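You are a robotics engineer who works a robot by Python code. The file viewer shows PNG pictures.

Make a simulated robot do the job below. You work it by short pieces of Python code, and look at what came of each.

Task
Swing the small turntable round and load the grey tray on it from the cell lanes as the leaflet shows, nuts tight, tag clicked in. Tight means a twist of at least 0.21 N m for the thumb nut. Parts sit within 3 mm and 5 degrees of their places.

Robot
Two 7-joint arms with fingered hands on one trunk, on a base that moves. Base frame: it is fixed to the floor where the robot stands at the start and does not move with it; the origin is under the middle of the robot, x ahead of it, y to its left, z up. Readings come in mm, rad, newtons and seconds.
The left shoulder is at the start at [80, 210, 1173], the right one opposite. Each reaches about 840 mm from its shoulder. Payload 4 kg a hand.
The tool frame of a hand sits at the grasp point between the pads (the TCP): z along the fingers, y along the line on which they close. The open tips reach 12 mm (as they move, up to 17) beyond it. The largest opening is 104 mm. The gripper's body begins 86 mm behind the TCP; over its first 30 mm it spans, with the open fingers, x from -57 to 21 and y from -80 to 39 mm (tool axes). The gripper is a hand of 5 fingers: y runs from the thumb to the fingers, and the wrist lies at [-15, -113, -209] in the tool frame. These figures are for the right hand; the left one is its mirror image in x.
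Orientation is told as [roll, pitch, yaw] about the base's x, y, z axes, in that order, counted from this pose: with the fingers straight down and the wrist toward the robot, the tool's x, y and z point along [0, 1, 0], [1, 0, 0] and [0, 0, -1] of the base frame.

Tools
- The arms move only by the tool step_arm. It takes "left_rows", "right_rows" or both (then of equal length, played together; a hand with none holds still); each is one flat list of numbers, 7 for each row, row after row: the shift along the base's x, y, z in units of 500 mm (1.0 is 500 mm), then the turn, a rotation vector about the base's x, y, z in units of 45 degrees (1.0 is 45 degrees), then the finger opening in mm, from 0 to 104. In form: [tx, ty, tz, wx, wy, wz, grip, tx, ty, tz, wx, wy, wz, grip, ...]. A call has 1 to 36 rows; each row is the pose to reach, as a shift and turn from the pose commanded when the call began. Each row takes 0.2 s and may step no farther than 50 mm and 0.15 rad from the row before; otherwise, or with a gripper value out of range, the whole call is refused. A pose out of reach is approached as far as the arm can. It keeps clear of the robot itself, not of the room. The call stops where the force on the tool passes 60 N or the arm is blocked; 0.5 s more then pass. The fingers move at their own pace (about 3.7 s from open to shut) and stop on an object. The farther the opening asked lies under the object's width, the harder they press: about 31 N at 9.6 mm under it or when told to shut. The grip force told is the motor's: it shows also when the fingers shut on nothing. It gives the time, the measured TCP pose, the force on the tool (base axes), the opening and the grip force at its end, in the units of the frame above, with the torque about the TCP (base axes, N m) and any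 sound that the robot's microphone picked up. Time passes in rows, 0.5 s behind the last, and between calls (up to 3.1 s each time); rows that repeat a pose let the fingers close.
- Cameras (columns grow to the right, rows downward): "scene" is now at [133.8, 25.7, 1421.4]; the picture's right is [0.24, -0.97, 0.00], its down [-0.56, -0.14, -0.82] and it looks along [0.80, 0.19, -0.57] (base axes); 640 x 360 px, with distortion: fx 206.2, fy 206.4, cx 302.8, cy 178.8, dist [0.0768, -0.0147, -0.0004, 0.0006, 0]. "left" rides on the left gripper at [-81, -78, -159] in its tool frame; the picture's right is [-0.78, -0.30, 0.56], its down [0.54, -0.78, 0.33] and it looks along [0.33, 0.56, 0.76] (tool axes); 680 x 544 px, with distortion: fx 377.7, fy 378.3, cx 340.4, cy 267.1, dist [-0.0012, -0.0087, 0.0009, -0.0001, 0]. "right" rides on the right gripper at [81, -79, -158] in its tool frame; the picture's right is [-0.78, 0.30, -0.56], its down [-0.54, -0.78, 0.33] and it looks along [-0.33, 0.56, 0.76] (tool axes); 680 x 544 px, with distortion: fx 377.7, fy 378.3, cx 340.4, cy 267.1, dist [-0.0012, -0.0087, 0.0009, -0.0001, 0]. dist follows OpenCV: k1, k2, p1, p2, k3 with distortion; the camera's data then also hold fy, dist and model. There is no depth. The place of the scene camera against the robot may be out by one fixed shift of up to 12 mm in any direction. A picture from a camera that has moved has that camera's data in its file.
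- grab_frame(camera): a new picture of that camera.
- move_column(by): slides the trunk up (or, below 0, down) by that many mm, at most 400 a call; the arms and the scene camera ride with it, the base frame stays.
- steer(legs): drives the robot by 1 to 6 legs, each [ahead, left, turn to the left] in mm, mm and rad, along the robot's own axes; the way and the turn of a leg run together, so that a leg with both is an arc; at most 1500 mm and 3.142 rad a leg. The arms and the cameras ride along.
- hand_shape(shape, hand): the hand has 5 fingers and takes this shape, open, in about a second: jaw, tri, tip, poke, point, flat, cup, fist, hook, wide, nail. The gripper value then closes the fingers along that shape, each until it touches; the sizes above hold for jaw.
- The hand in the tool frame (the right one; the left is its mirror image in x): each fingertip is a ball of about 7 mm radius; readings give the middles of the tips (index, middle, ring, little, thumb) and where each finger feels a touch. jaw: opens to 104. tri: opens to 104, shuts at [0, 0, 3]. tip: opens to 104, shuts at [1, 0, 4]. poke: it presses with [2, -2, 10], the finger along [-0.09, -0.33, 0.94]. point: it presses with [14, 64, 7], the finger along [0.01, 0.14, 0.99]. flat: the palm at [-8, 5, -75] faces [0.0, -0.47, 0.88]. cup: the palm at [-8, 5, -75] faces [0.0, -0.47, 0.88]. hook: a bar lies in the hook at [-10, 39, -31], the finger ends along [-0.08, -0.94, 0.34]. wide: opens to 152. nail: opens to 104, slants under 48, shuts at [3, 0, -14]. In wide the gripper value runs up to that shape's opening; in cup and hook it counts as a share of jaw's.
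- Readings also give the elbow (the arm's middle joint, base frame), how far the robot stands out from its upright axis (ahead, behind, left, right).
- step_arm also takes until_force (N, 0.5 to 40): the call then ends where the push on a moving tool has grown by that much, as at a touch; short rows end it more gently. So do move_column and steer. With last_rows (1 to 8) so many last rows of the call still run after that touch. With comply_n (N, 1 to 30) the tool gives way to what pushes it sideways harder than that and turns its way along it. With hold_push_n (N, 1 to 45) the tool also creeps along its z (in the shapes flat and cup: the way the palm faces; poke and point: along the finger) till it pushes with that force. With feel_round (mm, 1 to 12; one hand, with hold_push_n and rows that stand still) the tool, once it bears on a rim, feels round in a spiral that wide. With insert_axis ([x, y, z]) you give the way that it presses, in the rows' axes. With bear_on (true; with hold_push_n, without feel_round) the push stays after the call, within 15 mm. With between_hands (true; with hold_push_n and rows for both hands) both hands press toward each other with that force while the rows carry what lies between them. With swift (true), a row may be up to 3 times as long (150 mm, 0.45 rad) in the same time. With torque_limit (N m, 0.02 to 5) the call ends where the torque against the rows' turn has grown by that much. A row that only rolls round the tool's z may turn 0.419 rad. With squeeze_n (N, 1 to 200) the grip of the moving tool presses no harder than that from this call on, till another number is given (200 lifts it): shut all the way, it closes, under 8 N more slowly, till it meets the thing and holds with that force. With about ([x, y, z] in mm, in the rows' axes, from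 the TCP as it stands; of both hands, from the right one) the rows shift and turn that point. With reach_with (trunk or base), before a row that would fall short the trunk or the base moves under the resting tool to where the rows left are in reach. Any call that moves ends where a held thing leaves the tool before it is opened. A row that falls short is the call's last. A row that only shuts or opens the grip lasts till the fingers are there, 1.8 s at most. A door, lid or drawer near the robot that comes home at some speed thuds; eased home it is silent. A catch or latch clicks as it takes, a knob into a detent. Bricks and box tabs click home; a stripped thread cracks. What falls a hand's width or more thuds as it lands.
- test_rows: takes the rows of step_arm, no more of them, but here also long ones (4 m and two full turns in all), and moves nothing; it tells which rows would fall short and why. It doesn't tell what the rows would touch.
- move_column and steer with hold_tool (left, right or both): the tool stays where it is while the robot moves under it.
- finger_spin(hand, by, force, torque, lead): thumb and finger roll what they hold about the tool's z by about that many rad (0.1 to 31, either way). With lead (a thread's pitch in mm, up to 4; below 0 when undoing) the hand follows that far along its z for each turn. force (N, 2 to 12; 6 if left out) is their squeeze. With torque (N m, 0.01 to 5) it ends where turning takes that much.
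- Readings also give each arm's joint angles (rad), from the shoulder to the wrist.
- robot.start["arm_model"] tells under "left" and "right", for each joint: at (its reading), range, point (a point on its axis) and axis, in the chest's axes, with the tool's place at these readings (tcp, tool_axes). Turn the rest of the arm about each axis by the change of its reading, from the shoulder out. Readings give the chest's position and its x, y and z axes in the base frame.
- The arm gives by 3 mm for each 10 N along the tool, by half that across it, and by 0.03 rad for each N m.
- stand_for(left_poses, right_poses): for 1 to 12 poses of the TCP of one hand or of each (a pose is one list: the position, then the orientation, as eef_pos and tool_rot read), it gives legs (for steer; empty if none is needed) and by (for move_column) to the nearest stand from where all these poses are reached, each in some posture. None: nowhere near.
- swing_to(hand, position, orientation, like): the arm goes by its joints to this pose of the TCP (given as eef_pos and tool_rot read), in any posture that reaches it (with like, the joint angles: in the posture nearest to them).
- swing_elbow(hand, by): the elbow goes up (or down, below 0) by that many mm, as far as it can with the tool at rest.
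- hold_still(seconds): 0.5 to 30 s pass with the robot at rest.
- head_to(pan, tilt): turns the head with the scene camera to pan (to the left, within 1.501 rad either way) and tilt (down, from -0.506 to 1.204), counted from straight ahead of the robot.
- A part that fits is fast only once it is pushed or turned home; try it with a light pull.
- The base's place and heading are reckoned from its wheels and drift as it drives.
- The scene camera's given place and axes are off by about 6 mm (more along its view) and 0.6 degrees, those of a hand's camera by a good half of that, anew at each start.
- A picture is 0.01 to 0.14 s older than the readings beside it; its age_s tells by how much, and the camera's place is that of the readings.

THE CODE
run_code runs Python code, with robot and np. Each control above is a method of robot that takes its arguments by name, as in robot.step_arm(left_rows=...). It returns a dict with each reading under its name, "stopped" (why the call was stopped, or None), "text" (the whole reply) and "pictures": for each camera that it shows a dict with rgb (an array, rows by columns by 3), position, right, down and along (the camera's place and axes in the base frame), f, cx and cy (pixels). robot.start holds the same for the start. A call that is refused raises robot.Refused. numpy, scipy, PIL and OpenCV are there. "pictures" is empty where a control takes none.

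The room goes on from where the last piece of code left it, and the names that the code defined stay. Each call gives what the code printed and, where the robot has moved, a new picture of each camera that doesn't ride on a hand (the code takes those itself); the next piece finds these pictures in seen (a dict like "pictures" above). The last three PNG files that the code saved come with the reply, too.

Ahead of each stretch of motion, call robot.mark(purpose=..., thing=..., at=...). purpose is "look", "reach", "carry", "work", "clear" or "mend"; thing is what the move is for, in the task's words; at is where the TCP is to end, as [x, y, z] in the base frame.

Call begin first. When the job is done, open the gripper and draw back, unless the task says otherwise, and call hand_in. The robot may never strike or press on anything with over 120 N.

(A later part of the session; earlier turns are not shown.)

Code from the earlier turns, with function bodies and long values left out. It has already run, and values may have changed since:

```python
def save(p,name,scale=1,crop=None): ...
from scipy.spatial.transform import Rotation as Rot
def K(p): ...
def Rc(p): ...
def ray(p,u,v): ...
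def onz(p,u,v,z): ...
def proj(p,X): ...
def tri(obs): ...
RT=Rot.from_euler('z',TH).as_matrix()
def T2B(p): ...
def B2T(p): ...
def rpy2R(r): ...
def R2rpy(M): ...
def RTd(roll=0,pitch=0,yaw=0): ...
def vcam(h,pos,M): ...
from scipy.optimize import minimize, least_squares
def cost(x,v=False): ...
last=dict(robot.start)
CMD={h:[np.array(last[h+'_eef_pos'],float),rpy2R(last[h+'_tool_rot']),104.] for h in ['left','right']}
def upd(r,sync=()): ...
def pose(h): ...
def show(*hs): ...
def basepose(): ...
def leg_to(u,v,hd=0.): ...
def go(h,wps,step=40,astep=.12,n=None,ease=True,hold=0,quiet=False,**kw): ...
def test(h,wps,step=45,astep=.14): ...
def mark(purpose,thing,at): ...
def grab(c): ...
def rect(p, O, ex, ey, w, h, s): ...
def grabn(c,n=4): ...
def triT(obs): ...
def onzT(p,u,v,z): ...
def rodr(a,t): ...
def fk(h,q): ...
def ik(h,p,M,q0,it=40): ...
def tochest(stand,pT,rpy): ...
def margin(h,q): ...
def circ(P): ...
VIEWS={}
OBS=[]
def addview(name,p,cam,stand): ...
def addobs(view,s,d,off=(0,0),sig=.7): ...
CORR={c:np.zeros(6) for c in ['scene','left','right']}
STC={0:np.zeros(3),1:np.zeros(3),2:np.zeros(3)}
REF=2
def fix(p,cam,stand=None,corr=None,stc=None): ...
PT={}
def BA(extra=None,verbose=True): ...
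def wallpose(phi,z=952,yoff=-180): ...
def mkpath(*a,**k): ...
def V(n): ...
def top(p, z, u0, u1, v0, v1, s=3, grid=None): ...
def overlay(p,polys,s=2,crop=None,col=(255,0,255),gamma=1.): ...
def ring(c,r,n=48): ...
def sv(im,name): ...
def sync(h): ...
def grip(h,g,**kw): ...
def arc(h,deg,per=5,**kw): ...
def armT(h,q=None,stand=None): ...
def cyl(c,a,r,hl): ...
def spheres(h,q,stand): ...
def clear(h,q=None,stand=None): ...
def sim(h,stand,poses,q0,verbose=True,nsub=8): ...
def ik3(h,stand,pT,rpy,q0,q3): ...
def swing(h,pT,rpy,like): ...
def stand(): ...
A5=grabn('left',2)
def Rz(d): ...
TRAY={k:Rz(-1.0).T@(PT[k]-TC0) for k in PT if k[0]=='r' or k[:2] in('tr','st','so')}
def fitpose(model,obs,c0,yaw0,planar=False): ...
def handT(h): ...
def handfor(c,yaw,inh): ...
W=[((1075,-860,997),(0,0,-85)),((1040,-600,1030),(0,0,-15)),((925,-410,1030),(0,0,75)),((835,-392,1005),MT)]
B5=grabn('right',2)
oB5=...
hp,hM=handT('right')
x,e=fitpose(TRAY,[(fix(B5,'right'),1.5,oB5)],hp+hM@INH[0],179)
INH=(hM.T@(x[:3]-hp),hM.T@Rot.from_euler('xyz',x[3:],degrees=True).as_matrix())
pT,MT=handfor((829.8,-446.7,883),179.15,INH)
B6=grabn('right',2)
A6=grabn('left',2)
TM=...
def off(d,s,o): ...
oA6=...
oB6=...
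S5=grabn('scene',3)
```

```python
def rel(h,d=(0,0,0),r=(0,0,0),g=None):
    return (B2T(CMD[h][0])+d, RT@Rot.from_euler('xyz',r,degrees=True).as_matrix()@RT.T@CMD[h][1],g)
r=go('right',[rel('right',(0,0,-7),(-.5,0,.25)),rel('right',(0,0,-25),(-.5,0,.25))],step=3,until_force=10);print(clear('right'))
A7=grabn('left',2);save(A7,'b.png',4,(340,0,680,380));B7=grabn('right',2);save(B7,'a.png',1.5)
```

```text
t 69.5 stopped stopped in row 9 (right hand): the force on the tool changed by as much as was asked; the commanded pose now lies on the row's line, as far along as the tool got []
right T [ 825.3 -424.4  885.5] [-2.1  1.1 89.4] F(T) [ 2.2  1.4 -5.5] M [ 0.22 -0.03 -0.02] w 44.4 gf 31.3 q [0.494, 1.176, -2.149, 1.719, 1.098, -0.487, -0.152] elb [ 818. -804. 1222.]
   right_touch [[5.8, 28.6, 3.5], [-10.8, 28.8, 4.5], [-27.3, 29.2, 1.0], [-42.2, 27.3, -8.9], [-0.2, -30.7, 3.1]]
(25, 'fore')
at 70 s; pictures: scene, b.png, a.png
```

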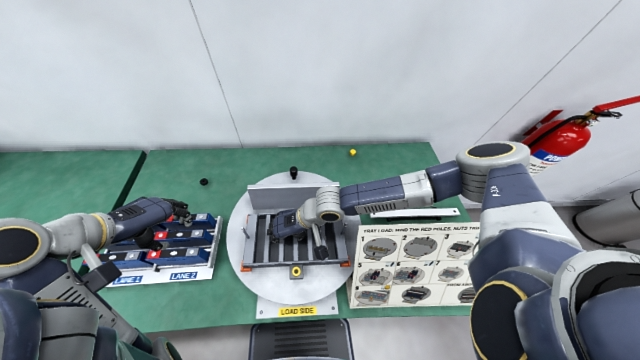

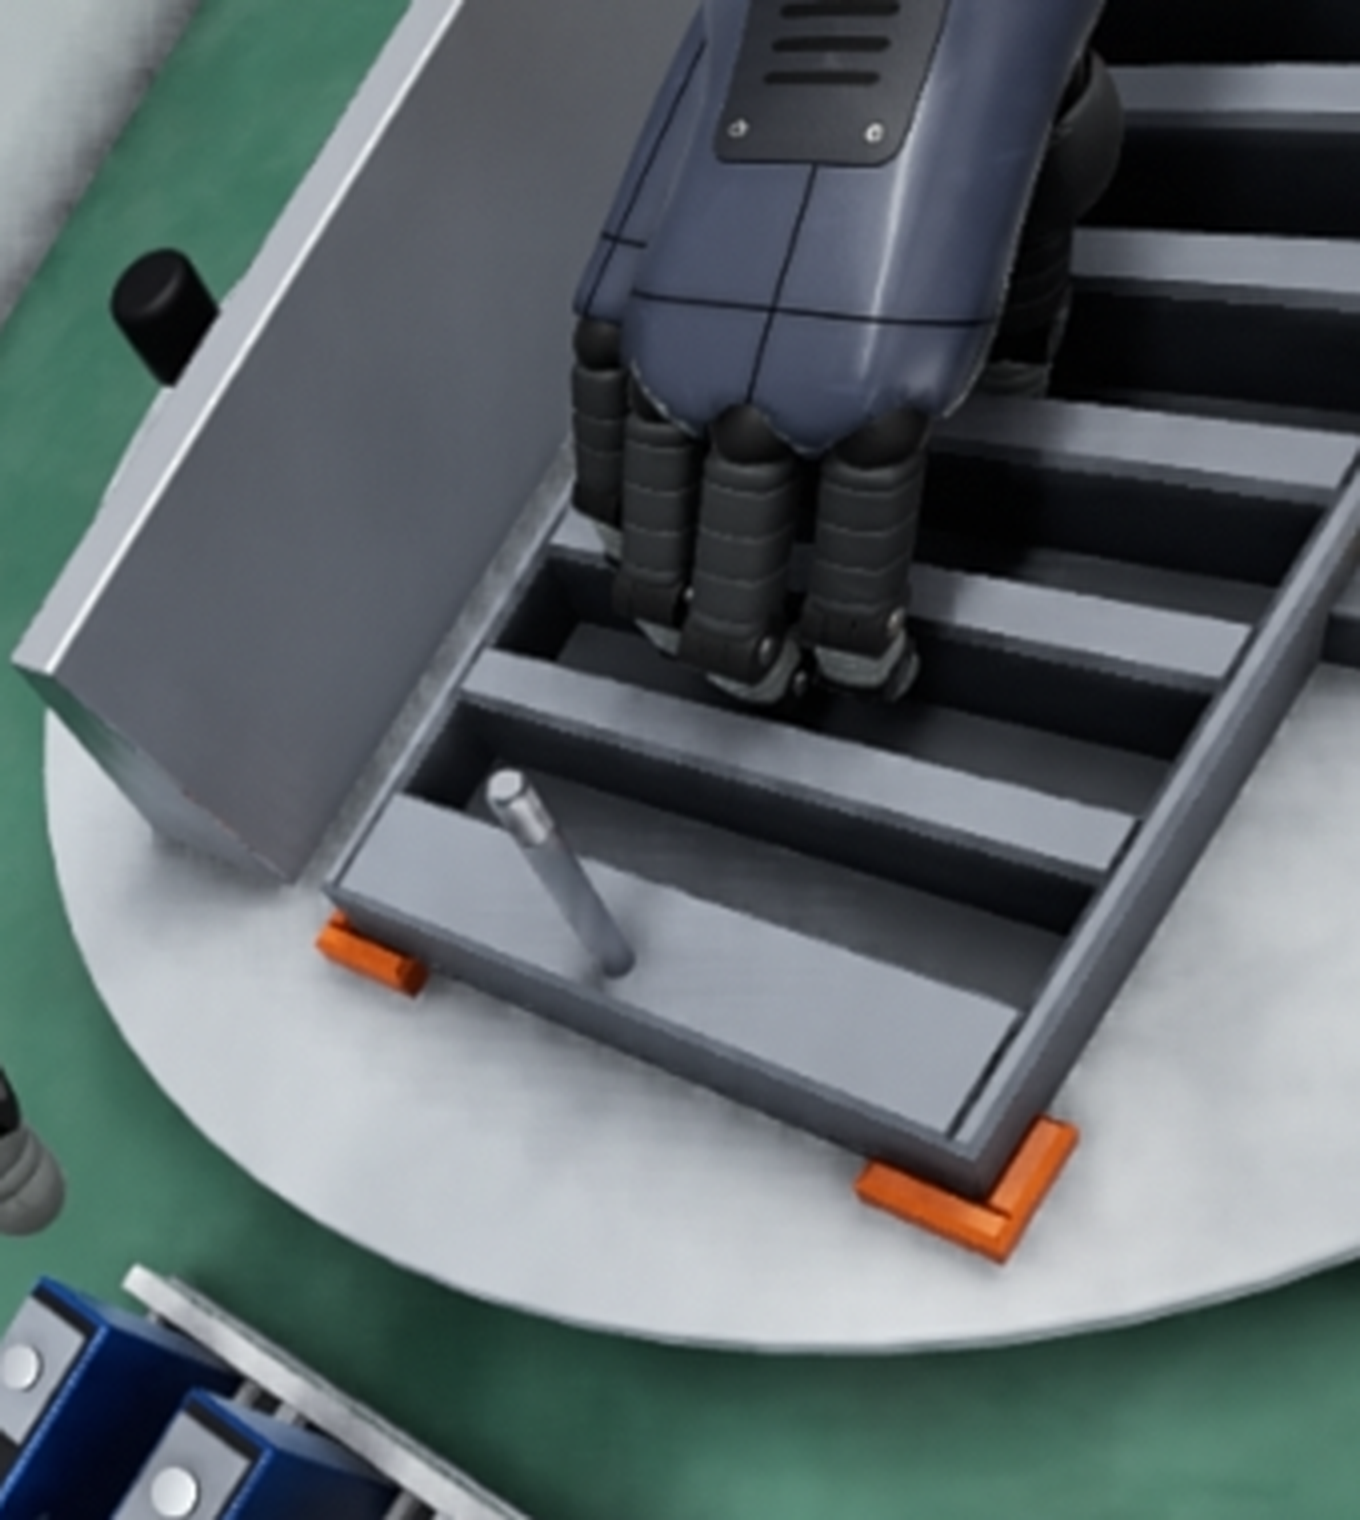

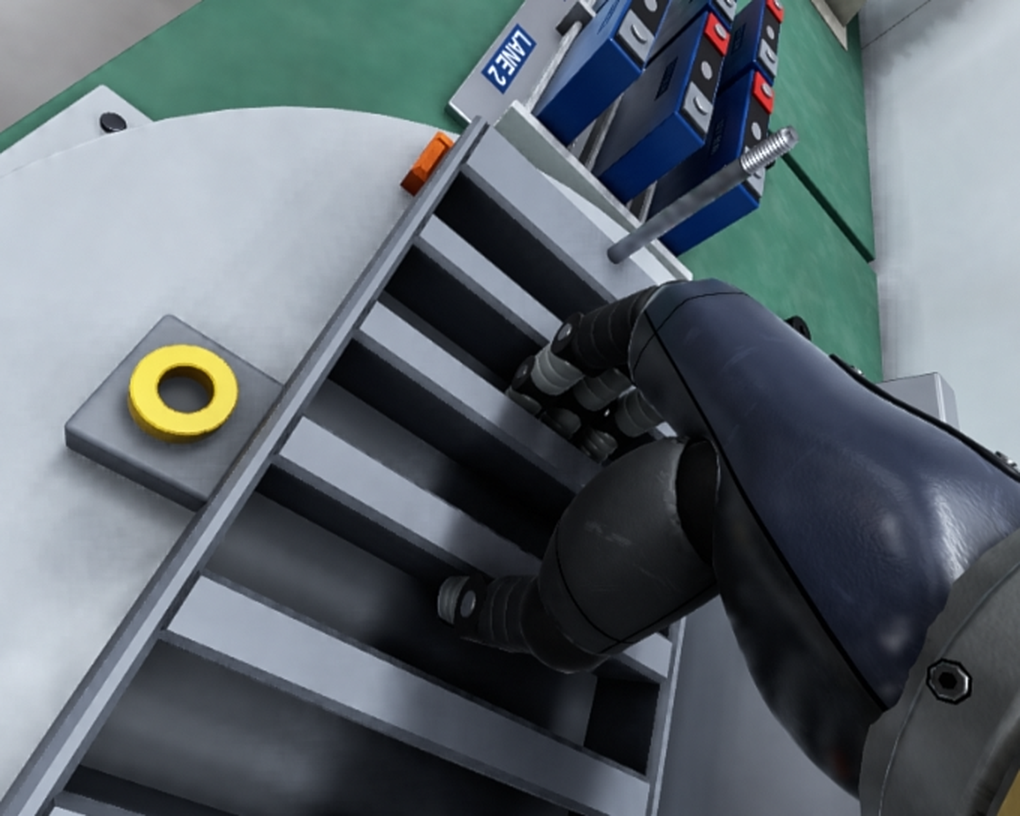

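```python
r=go('right',[rel('right',(0,0,-6),(.5,-.3,0))],step=1.5,until_force=12,hold=2);print(clear('right'),last.get('right_mean force'))
A7=grabn('left',2);save(A7,'b.png',4,(340,0,680,380))
```

```text
t 71.2 stopped stopped in row 6 (right hand): the force on the tool changed by as much as was asked; the commanded pose now lies on the row's line, as far along as the tool got []
right T [ 825.6 -424.3  885.4] [-2.1  0.7 89.6] F(T) [ 1.6  0.1 -5.2] M [ 0.12 -0.07  0.04] w 44.9 gf 31.4 q [0.497, 1.176, -2.152, 1.717, 1.107, -0.478, -0.168] elb [ 817. -809. 1221.]
   right_touch [[5.9, 29.1, 3.6], [-11.0, 28.7, 4.1], [-27.9, 29.1, 1.3], [-42.0, 27.3, -9.2], [0.3, -31.5, 2.8]]
(25, 'fore') [-0.36, 0.04, 0.33]
at 71 s; pictures: scene, b.png
```

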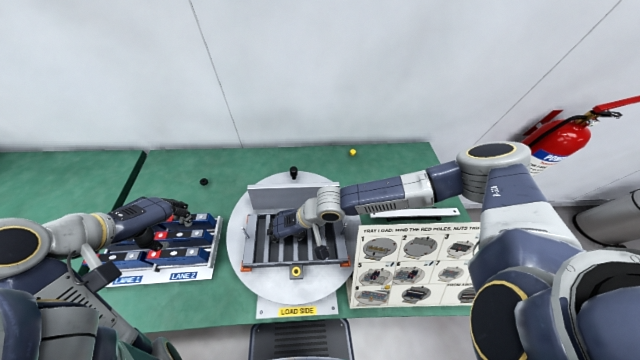

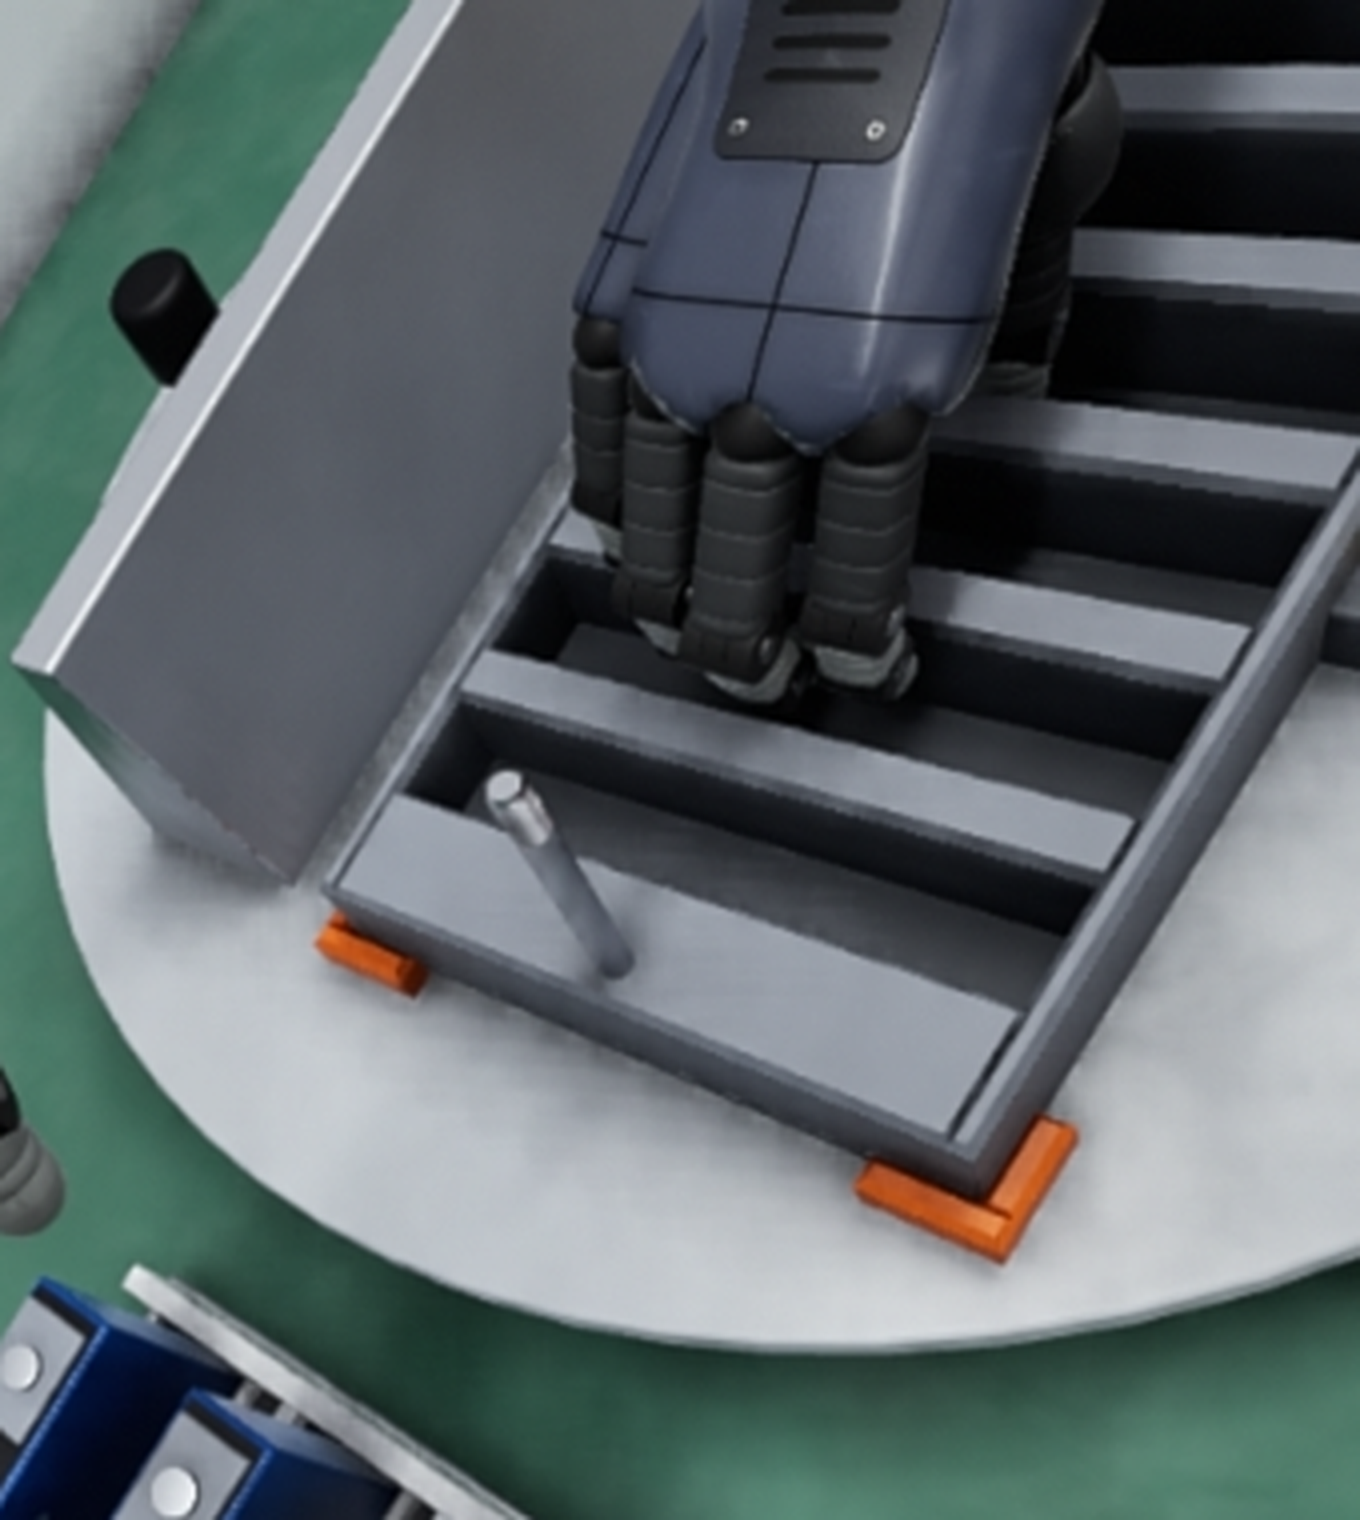

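```python
oA7=off(dict(trBR=(972,1157),trFR=(323,891),stR=(506,786),r5b=(1103,871),r5a=(1133,821),r4b=(1220,680),r4a=(1250,628),r3b=(1330,489),r3a=(1358,438),r5d=(463,688),r5c=(489,648)),4,(340,0))
print(fitpose(TM,[(fix(A7,'left'),4,oA7)],[830,-446,865],179))
oB7=dict(sock=(184,388),trBR=(481,117),stR=(789,132),r2a=(167,629),r2b=(202,575),r3a=(279,452),r3b=(305,417),r4a=(358,330),r4b=(378,302),r5a=(419,237),r5b=(434,215))
print(fitpose(TM,[(fix(B7,'right'),1.5,oB7)],[830,-446,865],179))
print(onzT(V('A3'),1238/2,17/2,842),[onzT(V('A3'),1238/2,86/2,z) for z in (804,807,810)])
```

```text
(array([ 830.894, -448.844,  865.287,   -0.044,    0.013,  179.415]), np.float64(1.017180273861478))
(array([ 830.738, -444.776,  867.656,    0.355,    0.161,  179.195]), np.float64(0.670713950130162))
[1153.3 -716.3  842. ] [array([1155.7, -717.9,  804. ]), array([1153.2, -716.1,  807. ]), array([1150.8, -714.3,  810. ])]
at 71 s; pictures: none, as the robot has not moved
```

```python
W=[((825.6,-424,935),None,66),((835,-440,1050),(0,0,90),60),((900,-600,1110),(0,0,95),50),((920,-770,1110),(0,0,100),42)]
print(proj(vcam('right',T2B(W[-1][0]),RTd(*W[-1][1])),T2B([(752,-288,900),(915,-290,900),(747,-600,900),(910,-603,900)])).round(0))
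sim('right',stand(),W,last['right_joint angles']);test('right',W)
mark('clear','grey tray',W[-1][0])
grip('right',65)
go('right',W);print(clear('right'))
B8=grabn('right',3);addview('B8',B8,'right',2);save(B8,'a.png',2)
A8=grabn('left',3);addview('A8',A8,'left',2);save(A8,'b.png',4,(340,0,680,380))
S6=grabn('scene',3);addview('S6',S6,'scene',2);sv(top(V('S6'),897,700,945,-630,-260,3,20),'c.png')
```

```text
[[320.  62.]
 [389. 138.]
 [187. 155.]
 [295. 256.]]
Traceback (most recent call last):
  File "code38", line 4, in <module>
    sim('right',stand(),W,last['right_joint angles']);test('right',W)
    ~~~^^^^^^^^^^^^^^^^^^^^^^^^^^^^^^^^^^^^^^^^^^^^^^
  File "code24", line 22, in sim
    p,M=tochest(stand,pT,rpy);sl=Slerp([0,1],Rot.from_matrix([prev[1],M]));we=0;cl=(999,'')
        ~~~~~~~^^^^^^^^^^^^^^
  File "code11", line 27, in tochest
    return C.T@(np.array(pT,float)-[u+3,v,z]),C.T@RT.T@(RTd(*rpy) if np.ndim(rpy)==1 else rpy)
                                              ~~~~~~~~^^~~~~~~~~~~~~~~~~~~~~~~~~~~~~~~~~~~~~~~
ValueError: matmul: Input operand 1 does not have enough dimensions (has 0, gufunc core with signature (n?,k),(k,m?)->(n?,m?) requires 1)
at 71 s; pictures: none, as the robot has not moved
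```

```python
W[0]=(W[0][0],CMD['right'][1],66)
sim('right',stand(),W,last['right_joint angles'])
def ok(h,wps,**k):
    rows,end=mkpath(h,wps,**k)
    if len(rows)>36: rows,end=mkpath(h,wps,n=36)
    t=robot.test_rows(**{h+'_rows':[float(x) for x in rows.ravel()]})['text']
    if not t.startswith('every row'): raise RuntimeError(t)
ok('right',W)
mark('clear','grey tray',W[-1][0])
grip('right',65)
go('right',W);print(clear('right'))
B8=grabn('right',3);addview('B8',B8,'right',2);save(B8,'a.png',2)
A8=grabn('left',3);addview('A8',A8,'left',2);save(A8,'b.png',4,(340,0,680,380))
S6=grabn('scene',3);addview('S6',S6,'scene',2);sv(top(V('S6'),897,700,945,-630,-260,3,20),'c.png')
```

```text
[ 826. -424.  935.]  err 0.000 m 0.49 [ 0.51  1.28 -2.08  1.83  1.18 -0.55 -0.14] elb [ 822. -816. 1251.] wr [ 832. -535. 1146.] (30, 'fore')
[ 835 -440 1050] [ 0  0 90] err 0.000 m 0.60 [ 0.6   1.53 -1.83  1.97  1.62 -0.72 -0.29] elb [ 813. -845. 1322.] wr [ 850. -554. 1259.] (75, 'fore')
[ 900 -600 1110] [ 0  0 95] err 0.000 m 0.61 [ 1.03  1.55 -1.59  1.76  2.1  -1.19 -1.04] elb [ 714. -926. 1322.] wr [ 925. -712. 1319.] (107, 'hand')
[ 920 -770 1110] [  0   0 100] err 0.000 m 0.42 [ 1.21  1.53 -1.56  1.38  2.18 -1.59 -1.58] elb [ 661. -946. 1316.] wr [ 954. -879. 1319.] (129, 'hand')
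t 72.5 stopped None []
right T [ 825.7 -425.6  885.5] [-2.1  0.6 89.3] F(T) [ 0.4 -4.  -0.1] M [ 0.    0.   -0.07] w 66.6 gf 0.1 q [0.503, 1.175, -2.154, 1.716, 1.108, -0.473, -0.169] elb [ 815. -809. 1219.]
   right_touch [None, [-10.6, 60.0, -7.9], None, None, None]
t 76.5 stopped None []
right T [ 920.3 -768.7 1109.6] [-0.3 -0.1 99.6] F(T) [0.1 1.1 0.1] M [-0.01  0.03  0.01] w 42.9 gf 0.1 q [1.229, 1.51, -1.529, 1.405, 2.15, -1.592, -1.557] elb [ 656. -946. 1310.]
(140, 'hand')
at 77 s; pictures: scene, a.png, b.png, c.png
```

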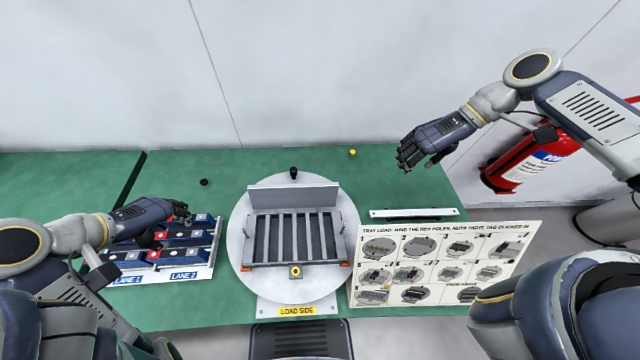

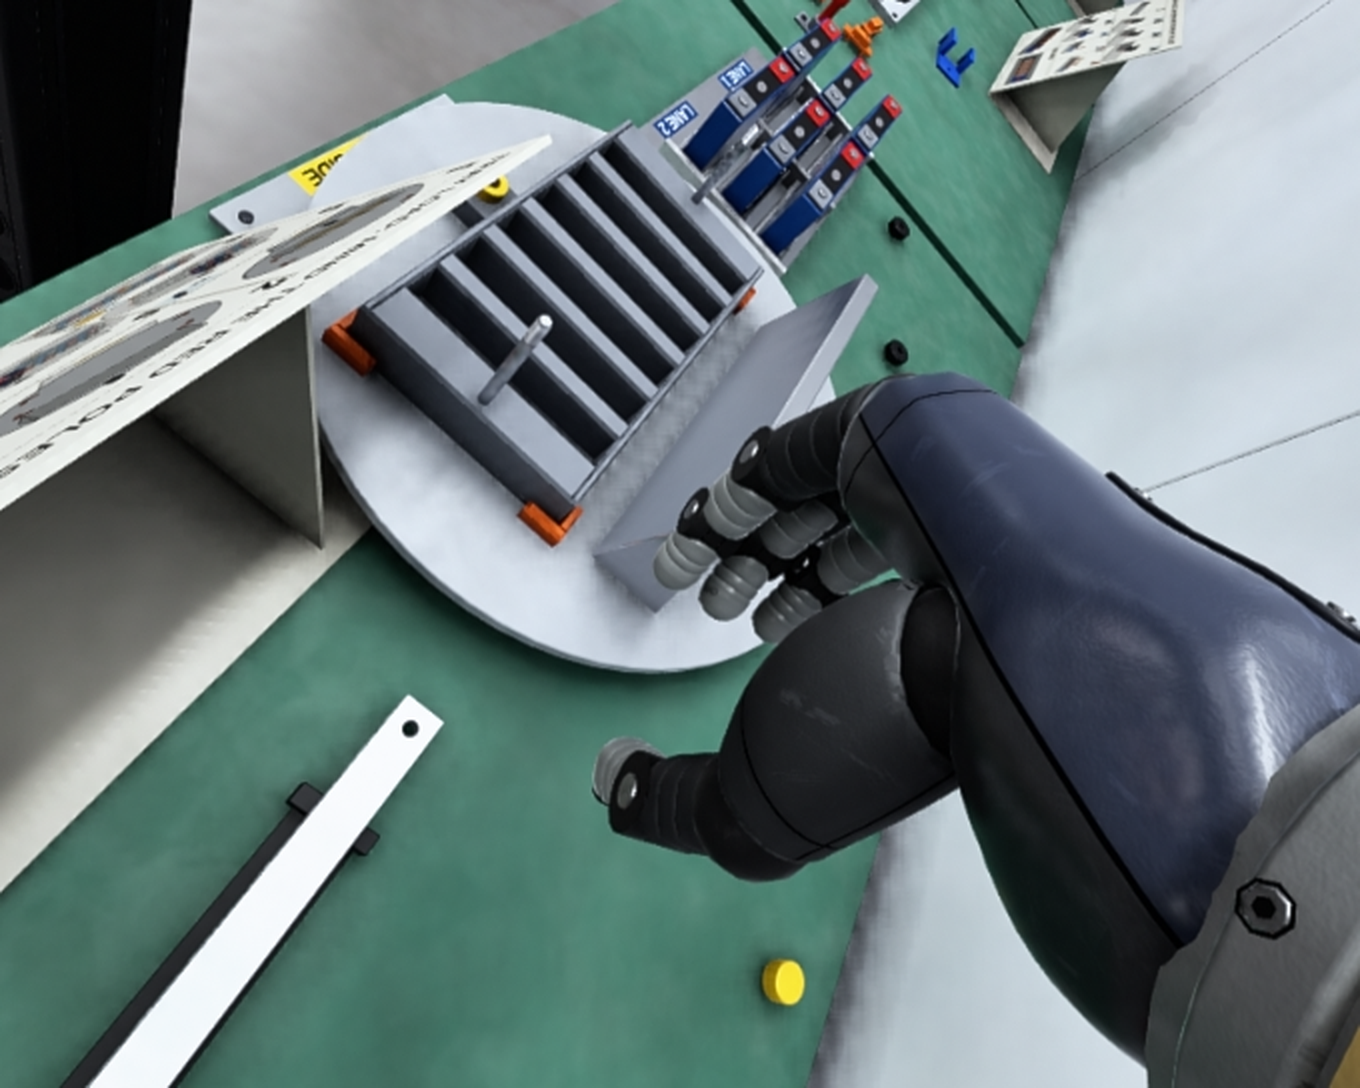

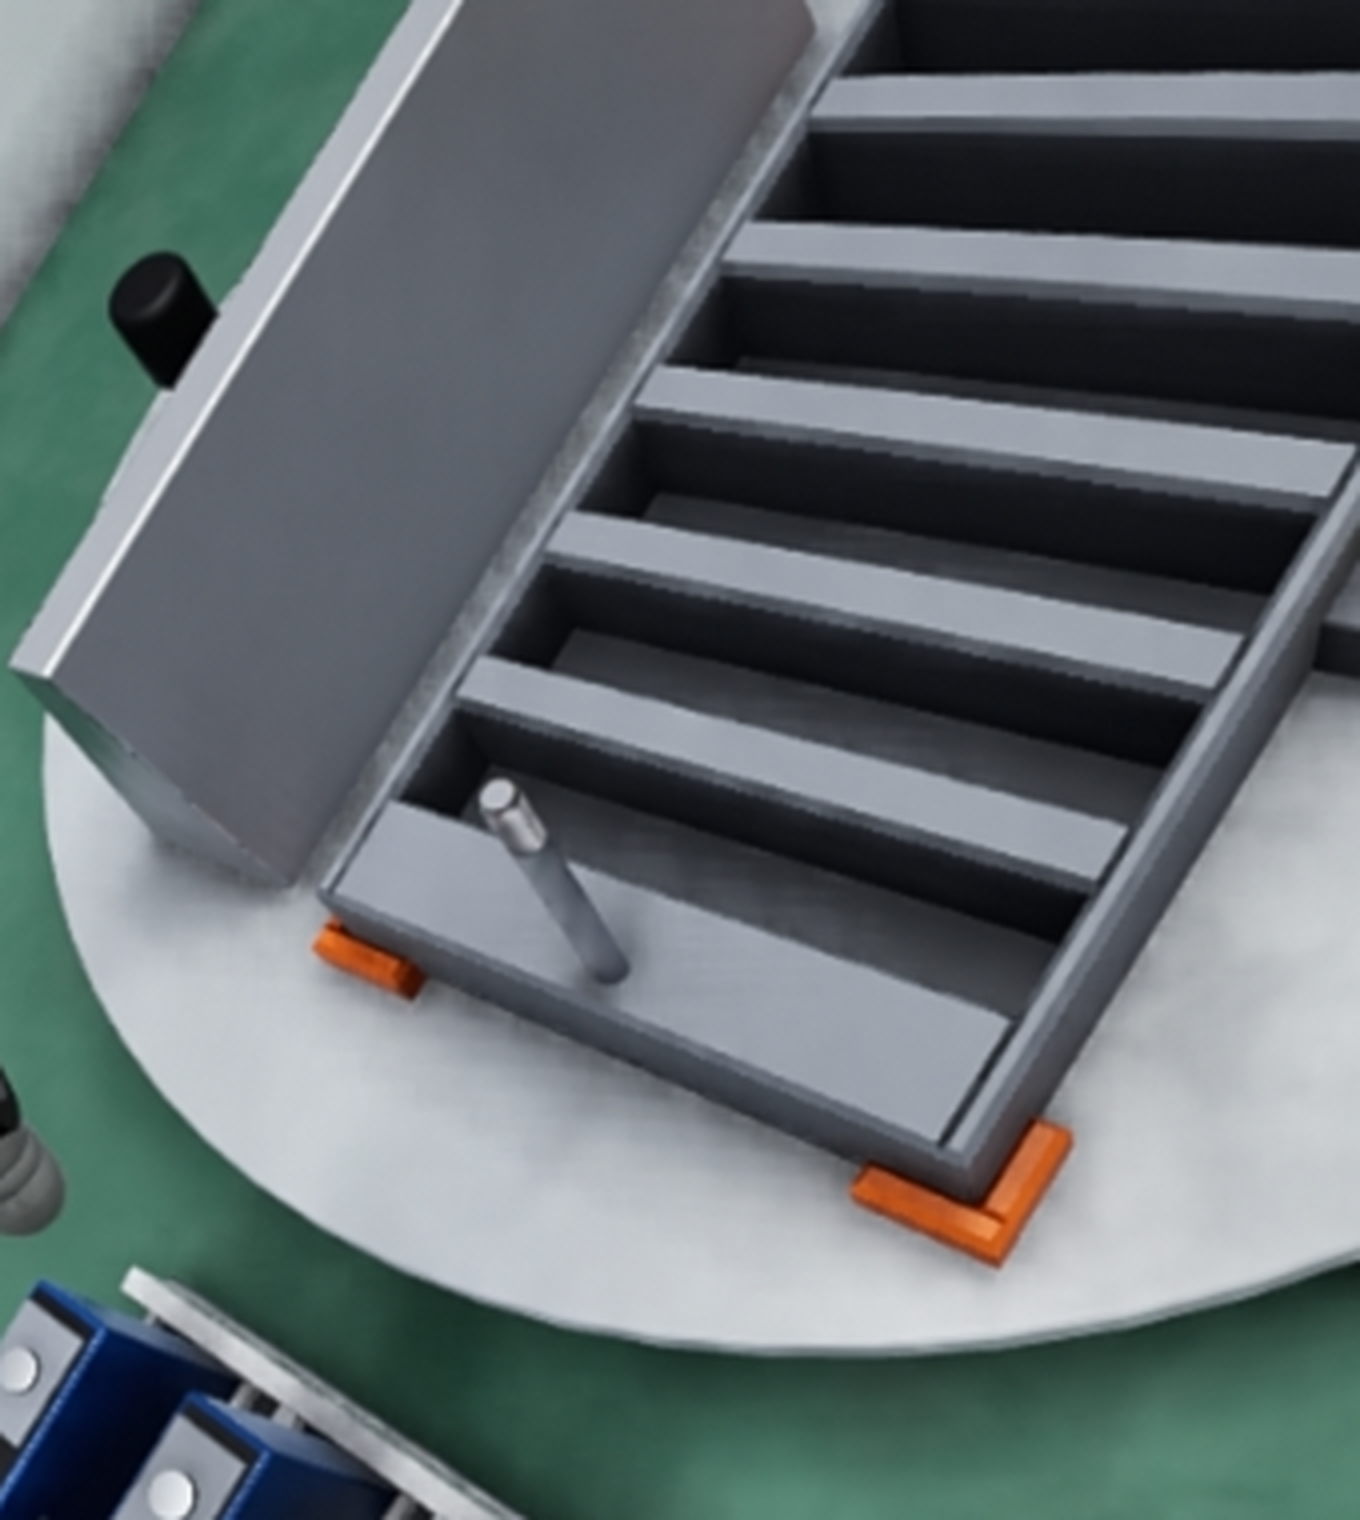

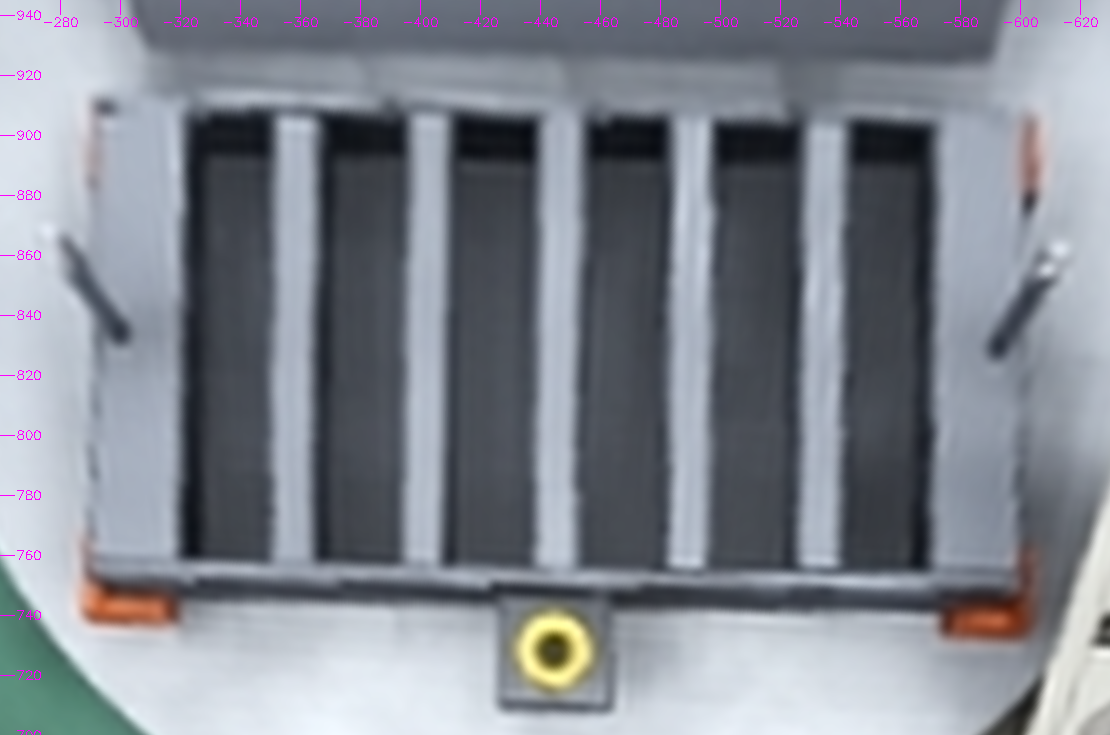

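```python
addobs('B8',2,dict(scR=(246,217),bFR=(209,212),bFL=(445,94),lfTL=(551,136),nut1=(895,353),nut2=(898,229),tag=(783,982),hL=(410,728),v21=(762,87),v22=(803,132),v23=(839,173),TstL=(544,321),TtrBL=(358,306),TtrFL=(576,504),TtrFR=(763,269),TtrBR=(629,121),TstR=(755,131),Tr1a=(439,263),Tr1b=(452,254),Tr1c=(617,440),Tr1d=(627,426)),sig=.5)
addobs('A8',4,dict(TtrBR=(964,1164),TtrFR=(317,897),TstR=(499,796),Tr5b=(1094,879),Tr5a=(1125,831),Tr4b=(1213,688),Tr4a=(1243,638),Tr3b=(1327,497),Tr3a=(1355,447),Tr5d=(458,695),Tr5c=(484,657),Tr1c=(835,78),Tr1d=(811,116),Tr3d=(636,403),Tr3c=(661,366),g23=(18,1369),g22=(170,1495)),off=(340,0),sig=.45)
p=V('S6')
for k,(x_,y_) in dict(TstR=(52,234),TstL=(1057,251),Tsock=(554,650),TtrBL=(1017,587),TtrFL=(1023,112),TtrFR=(97,99),TtrBR=(90,573)).items():
    uv=proj(p,T2B([945-y_/3,-260-x_/3,897]))[0];addobs('S6',1,{k:uv},sig=.45)
from scipy.sparse import lil_matrix
VP={}
def BA(verbose=()):
    from collections import Counter
    cnt=Counter(o[1] for o in OBS);names=[k for k in cnt if cnt[k]>1];ob=[o for o in OBS if cnt[o[1]]>1]
    for k in names:
        if k not in PT: PT[k]=triT([(fix(*VIEWS[o[0]]),o[2],o[3]) for o in ob if o[1]==k])[0]
    cams=list(CORR);sts=[s for s in STC if s!=REF];vs=sorted({o[0] for o in ob})
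    by={v:(np.array([names.index(o[1]) for o in ob if o[0]==v]),np.array([o[2:4] for o in ob if o[0]==v]),np.array([o[4] for o in ob if o[0]==v])) for v in vs}
    n1=18+3*len(sts);n0=n1+6*len(vs)
    pri=np.r_[[7,7,8,7,7,7],[3.5,3.5,3.5,5,5,5]*2,[12,12,10]*len(sts),[.5,.5,.5,1.5,1.5,1.5]*len(vs)]
    def rv(x,j):
        v=vs[j];p,c,s=VIEWS[v];i=cams.index(c)
        q=fix(p,c,s,x[6*i:6*i+6]+x[n1+6*j:n1+6*j+6],x[18+3*sts.index(s):21+3*sts.index(s)] if s!=REF else np.zeros(3))
        return (proj(q,T2B(x[n0:].reshape(-1,3)[by[v][0]]))-by[v][1])/by[v][2][:,None]
    def res(x): return np.concatenate([rv(x,j).ravel() for j in range(len(vs))]+[x[:n0]/pri])
    def jac(x):
        Js=[]
        for j,v in enumerate(vs):
            p,c,s=VIEWS[v];i=cams.index(c);r0=rv(x,j).ravel();J=np.zeros((len(r0),len(x)))
            for k in list(range(6*i,6*i+6))+([18+3*sts.index(s)+a for a in range(3)] if s!=REF else []):
                y=x.copy();y[k]+=1e-3;J[:,k]=(rv(y,j).ravel()-r0)/1e-3
            J[:,n1+6*j:n1+6*j+6]=J[:,6*i:6*i+6]
            for a in range(3):
                y=x.copy();y[n0+a::3]+=1e-3;J[np.arange(len(r0)),n0+3*np.repeat(by[v][0],2)+a]=(rv(y,j).ravel()-r0)/1e-3
            Js.append(J)
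        return np.vstack(Js+[np.eye(n0,len(x))/pri[:,None]])
    x0=np.concatenate([CORR[c] for c in cams]+[STC[s] for s in sts]+[VP.get(v,np.zeros(6)) for v in vs]+[PT[k] for k in names])
    o=least_squares(res,x0,jac,loss='soft_l1',f_scale=1.5,max_nfev=30);x=o.x
    sdv=np.sqrt(np.diag(np.linalg.inv(o.jac.T@o.jac)))
    for i,c in enumerate(cams):CORR[c]=x[6*i:6*i+6];print(c,CORR[c].round(1),'+-',sdv[6*i:6*i+6].round(1))
    for i,s in enumerate(sts):STC[s]=x[18+3*i:21+3*i]
    for j,v in enumerate(vs):VP[v]=x[n1+6*j:n1+6*j+6]
    for i,k in enumerate(names):
        PT[k]=x[n0+3*i:n0+3*i+3]
        if k.startswith(verbose):print(k,PT[k].round(1),sdv[n0+3*i:n0+3*i+3].round(1))
    print('rms',round(float(np.sqrt((o.fun[:-n0]**2).mean())),2),'big',[(v,names[i],e.round(1).tolist()) for j,v in enumerate(vs) for i,e in zip(by[v][0],rv(x,j)) if np.linalg.norm(e)>3])
BA(('T','v','g','p','nut','h','tag','lfTL'))
def onplane_tool(h,u,v,x):
    p=fix(vcam(h,np.zeros(3),np.eye(3)),h);o,d=ray(p,u/2-.25,v/2-.25);return (o+d*(x-o[0])/d[0]).round(1)
print('43:',onplane_tool('left',620,488,-14),onplane_tool('left',676,540,-13.5),onplane_tool('left',739,834,-9),last['left_fingertips'])
print('14:',onplane_tool('left',630,517,-14),onplane_tool('left',689,579,-13.5),onplane_tool('left',722,767,-9))
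print(proj(fix(vcam('left',np.zeros(3),np.eye(3)),'left'),last['left_fingertips'])*2)
sv(np.hstack([top(V('A4'),904,770,940,-180,0,4,10),top(V('A5'),904,770,940,-180,0,4,10)]),'a.png')
```

```text
scene [ 1.8  1.6  1.9 -2.9  8.1 -1.7] +- [1.2 1.7 1.5 1.9 1.5 1.3]
left [-2.6 -6.1 -1.3  1.9 -1.4 -4. ] +- [1.  0.8 1.3 1.3 1.2 1.2]
right [ 0.4  1.7  0.2 -2.7  6.  -4.3] +- [1.  0.8 1.2 1.4 1.1 1.2]
nut1 [1106.5  -80.7  813.6] [1.  0.9 1.9]
tag [1231.  -724.7  816. ] [0.9 0.7 1.8]
lfTL [ 786.4 -599.7 1067.2] [0.5 0.5 1.5]
v23 [910.5 -94.1 902.3] [0.7 0.7 1.8]
v22 [856.4 -93.4 900.9] [0.7 0.6 1.8]
v21 [801.  -92.8 901.6] [0.6 0.6 1.8]
v13 [914.3  67.9 900.5] [0.9 1.  1.9]
v12 [858.9  68.4 901.3] [1.  1.  1.9]
v11 [803.8  69.  901.9] [0.9 1.  1.9]
nut2 [1033.6  127.5  812.1] [1.4 1.6 2.3]
hL [ 919.8 -741.1  826.3] [0.7 0.6 1.9]
hR [  915.1 -1034.    825.1] [0.9 1.3 2.2]
g21 [ 800.1 -144.7  906.1] [0.6 0.6 1.8]
g22 [ 855.7 -145.3  904.9] [0.7 0.6 1.8]
g23 [ 909.8 -146.3  905.3] [0.7 0.6 1.8]
p21 [802.1 -40.5 905.9] [0.6 0.7 1.8]
p22 [857.1 -41.3 906. ] [0.7 0.7 1.8]
g13 [912.4  14.7 905.7] [0.8 0.8 1.8]
g12 [857.9  16.2 905.1] [0.8 0.9 1.8]
p23 [911.9 -42.3 905.7] [0.8 0.8 1.8]
g11 [802.7  16.8 905.4] [0.9 0.9 1.8]
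p13 [913.4 119.5 906.4] [1.2 1.2 1.9]
TstL [ 826.3 -591.5  981.1] [0.6 1.2 2.1]
TtrBL [ 745.9 -599.7  895.5] [0.8 1.4 2.5]
TtrFL [ 906.6 -600.9  895.8] [0.8 1.4 2.6]
TtrFR [ 910.9 -291.1  895.8] [0.7 0.7 1.8]
TtrBR [ 752.  -289.5  895.1] [0.5 0.6 1.8]
TstR [ 833.2 -301.4  977.3] [0.6 0.6 1.7]
Tr1c [ 902.4 -541.8  895.5] [0.6 0.8 1.8]
Tr1d [ 901.7 -528.5  897.1] [0.6 0.8 1.7]
rms 0.75 big [('A1', 'lfTL', [-0.3, -4.0]), ('A1', 'knob', [-4.1, -0.6]), ('B5', 'lnFL', [-4.1, 0.3]), ('B8', 'v22', [-3.3, 0.1]), ('B8', 'TstR', [3.1, 0.1]), ('P2L', 'wTL', [3.0, 0.3]), ('P3s', 'knob', [-0.7, -3.7])]
43: [-14.   45.9 -31.2] [-13.5  39.   -8.9] [ -9.  -38.8 -19.7] [[-6.6, 28.8, 5.8], [10.4, 30.1, 4.2], [27.9, 30.1, 0.4], [42.7, 32.1, -12.0], [-0.3, -31.0, 3.6]]
14: [-14.   36.5 -31. ] [-13.5  25.7  -9.7] [ -9.  -24.3 -17.3]
[[696.404 598.571]
 [645.442 623.203]
 [591.756 649.673]
 [523.96  658.939]
 [746.992 818.724]]
at 77 s; pictures: a.png
```

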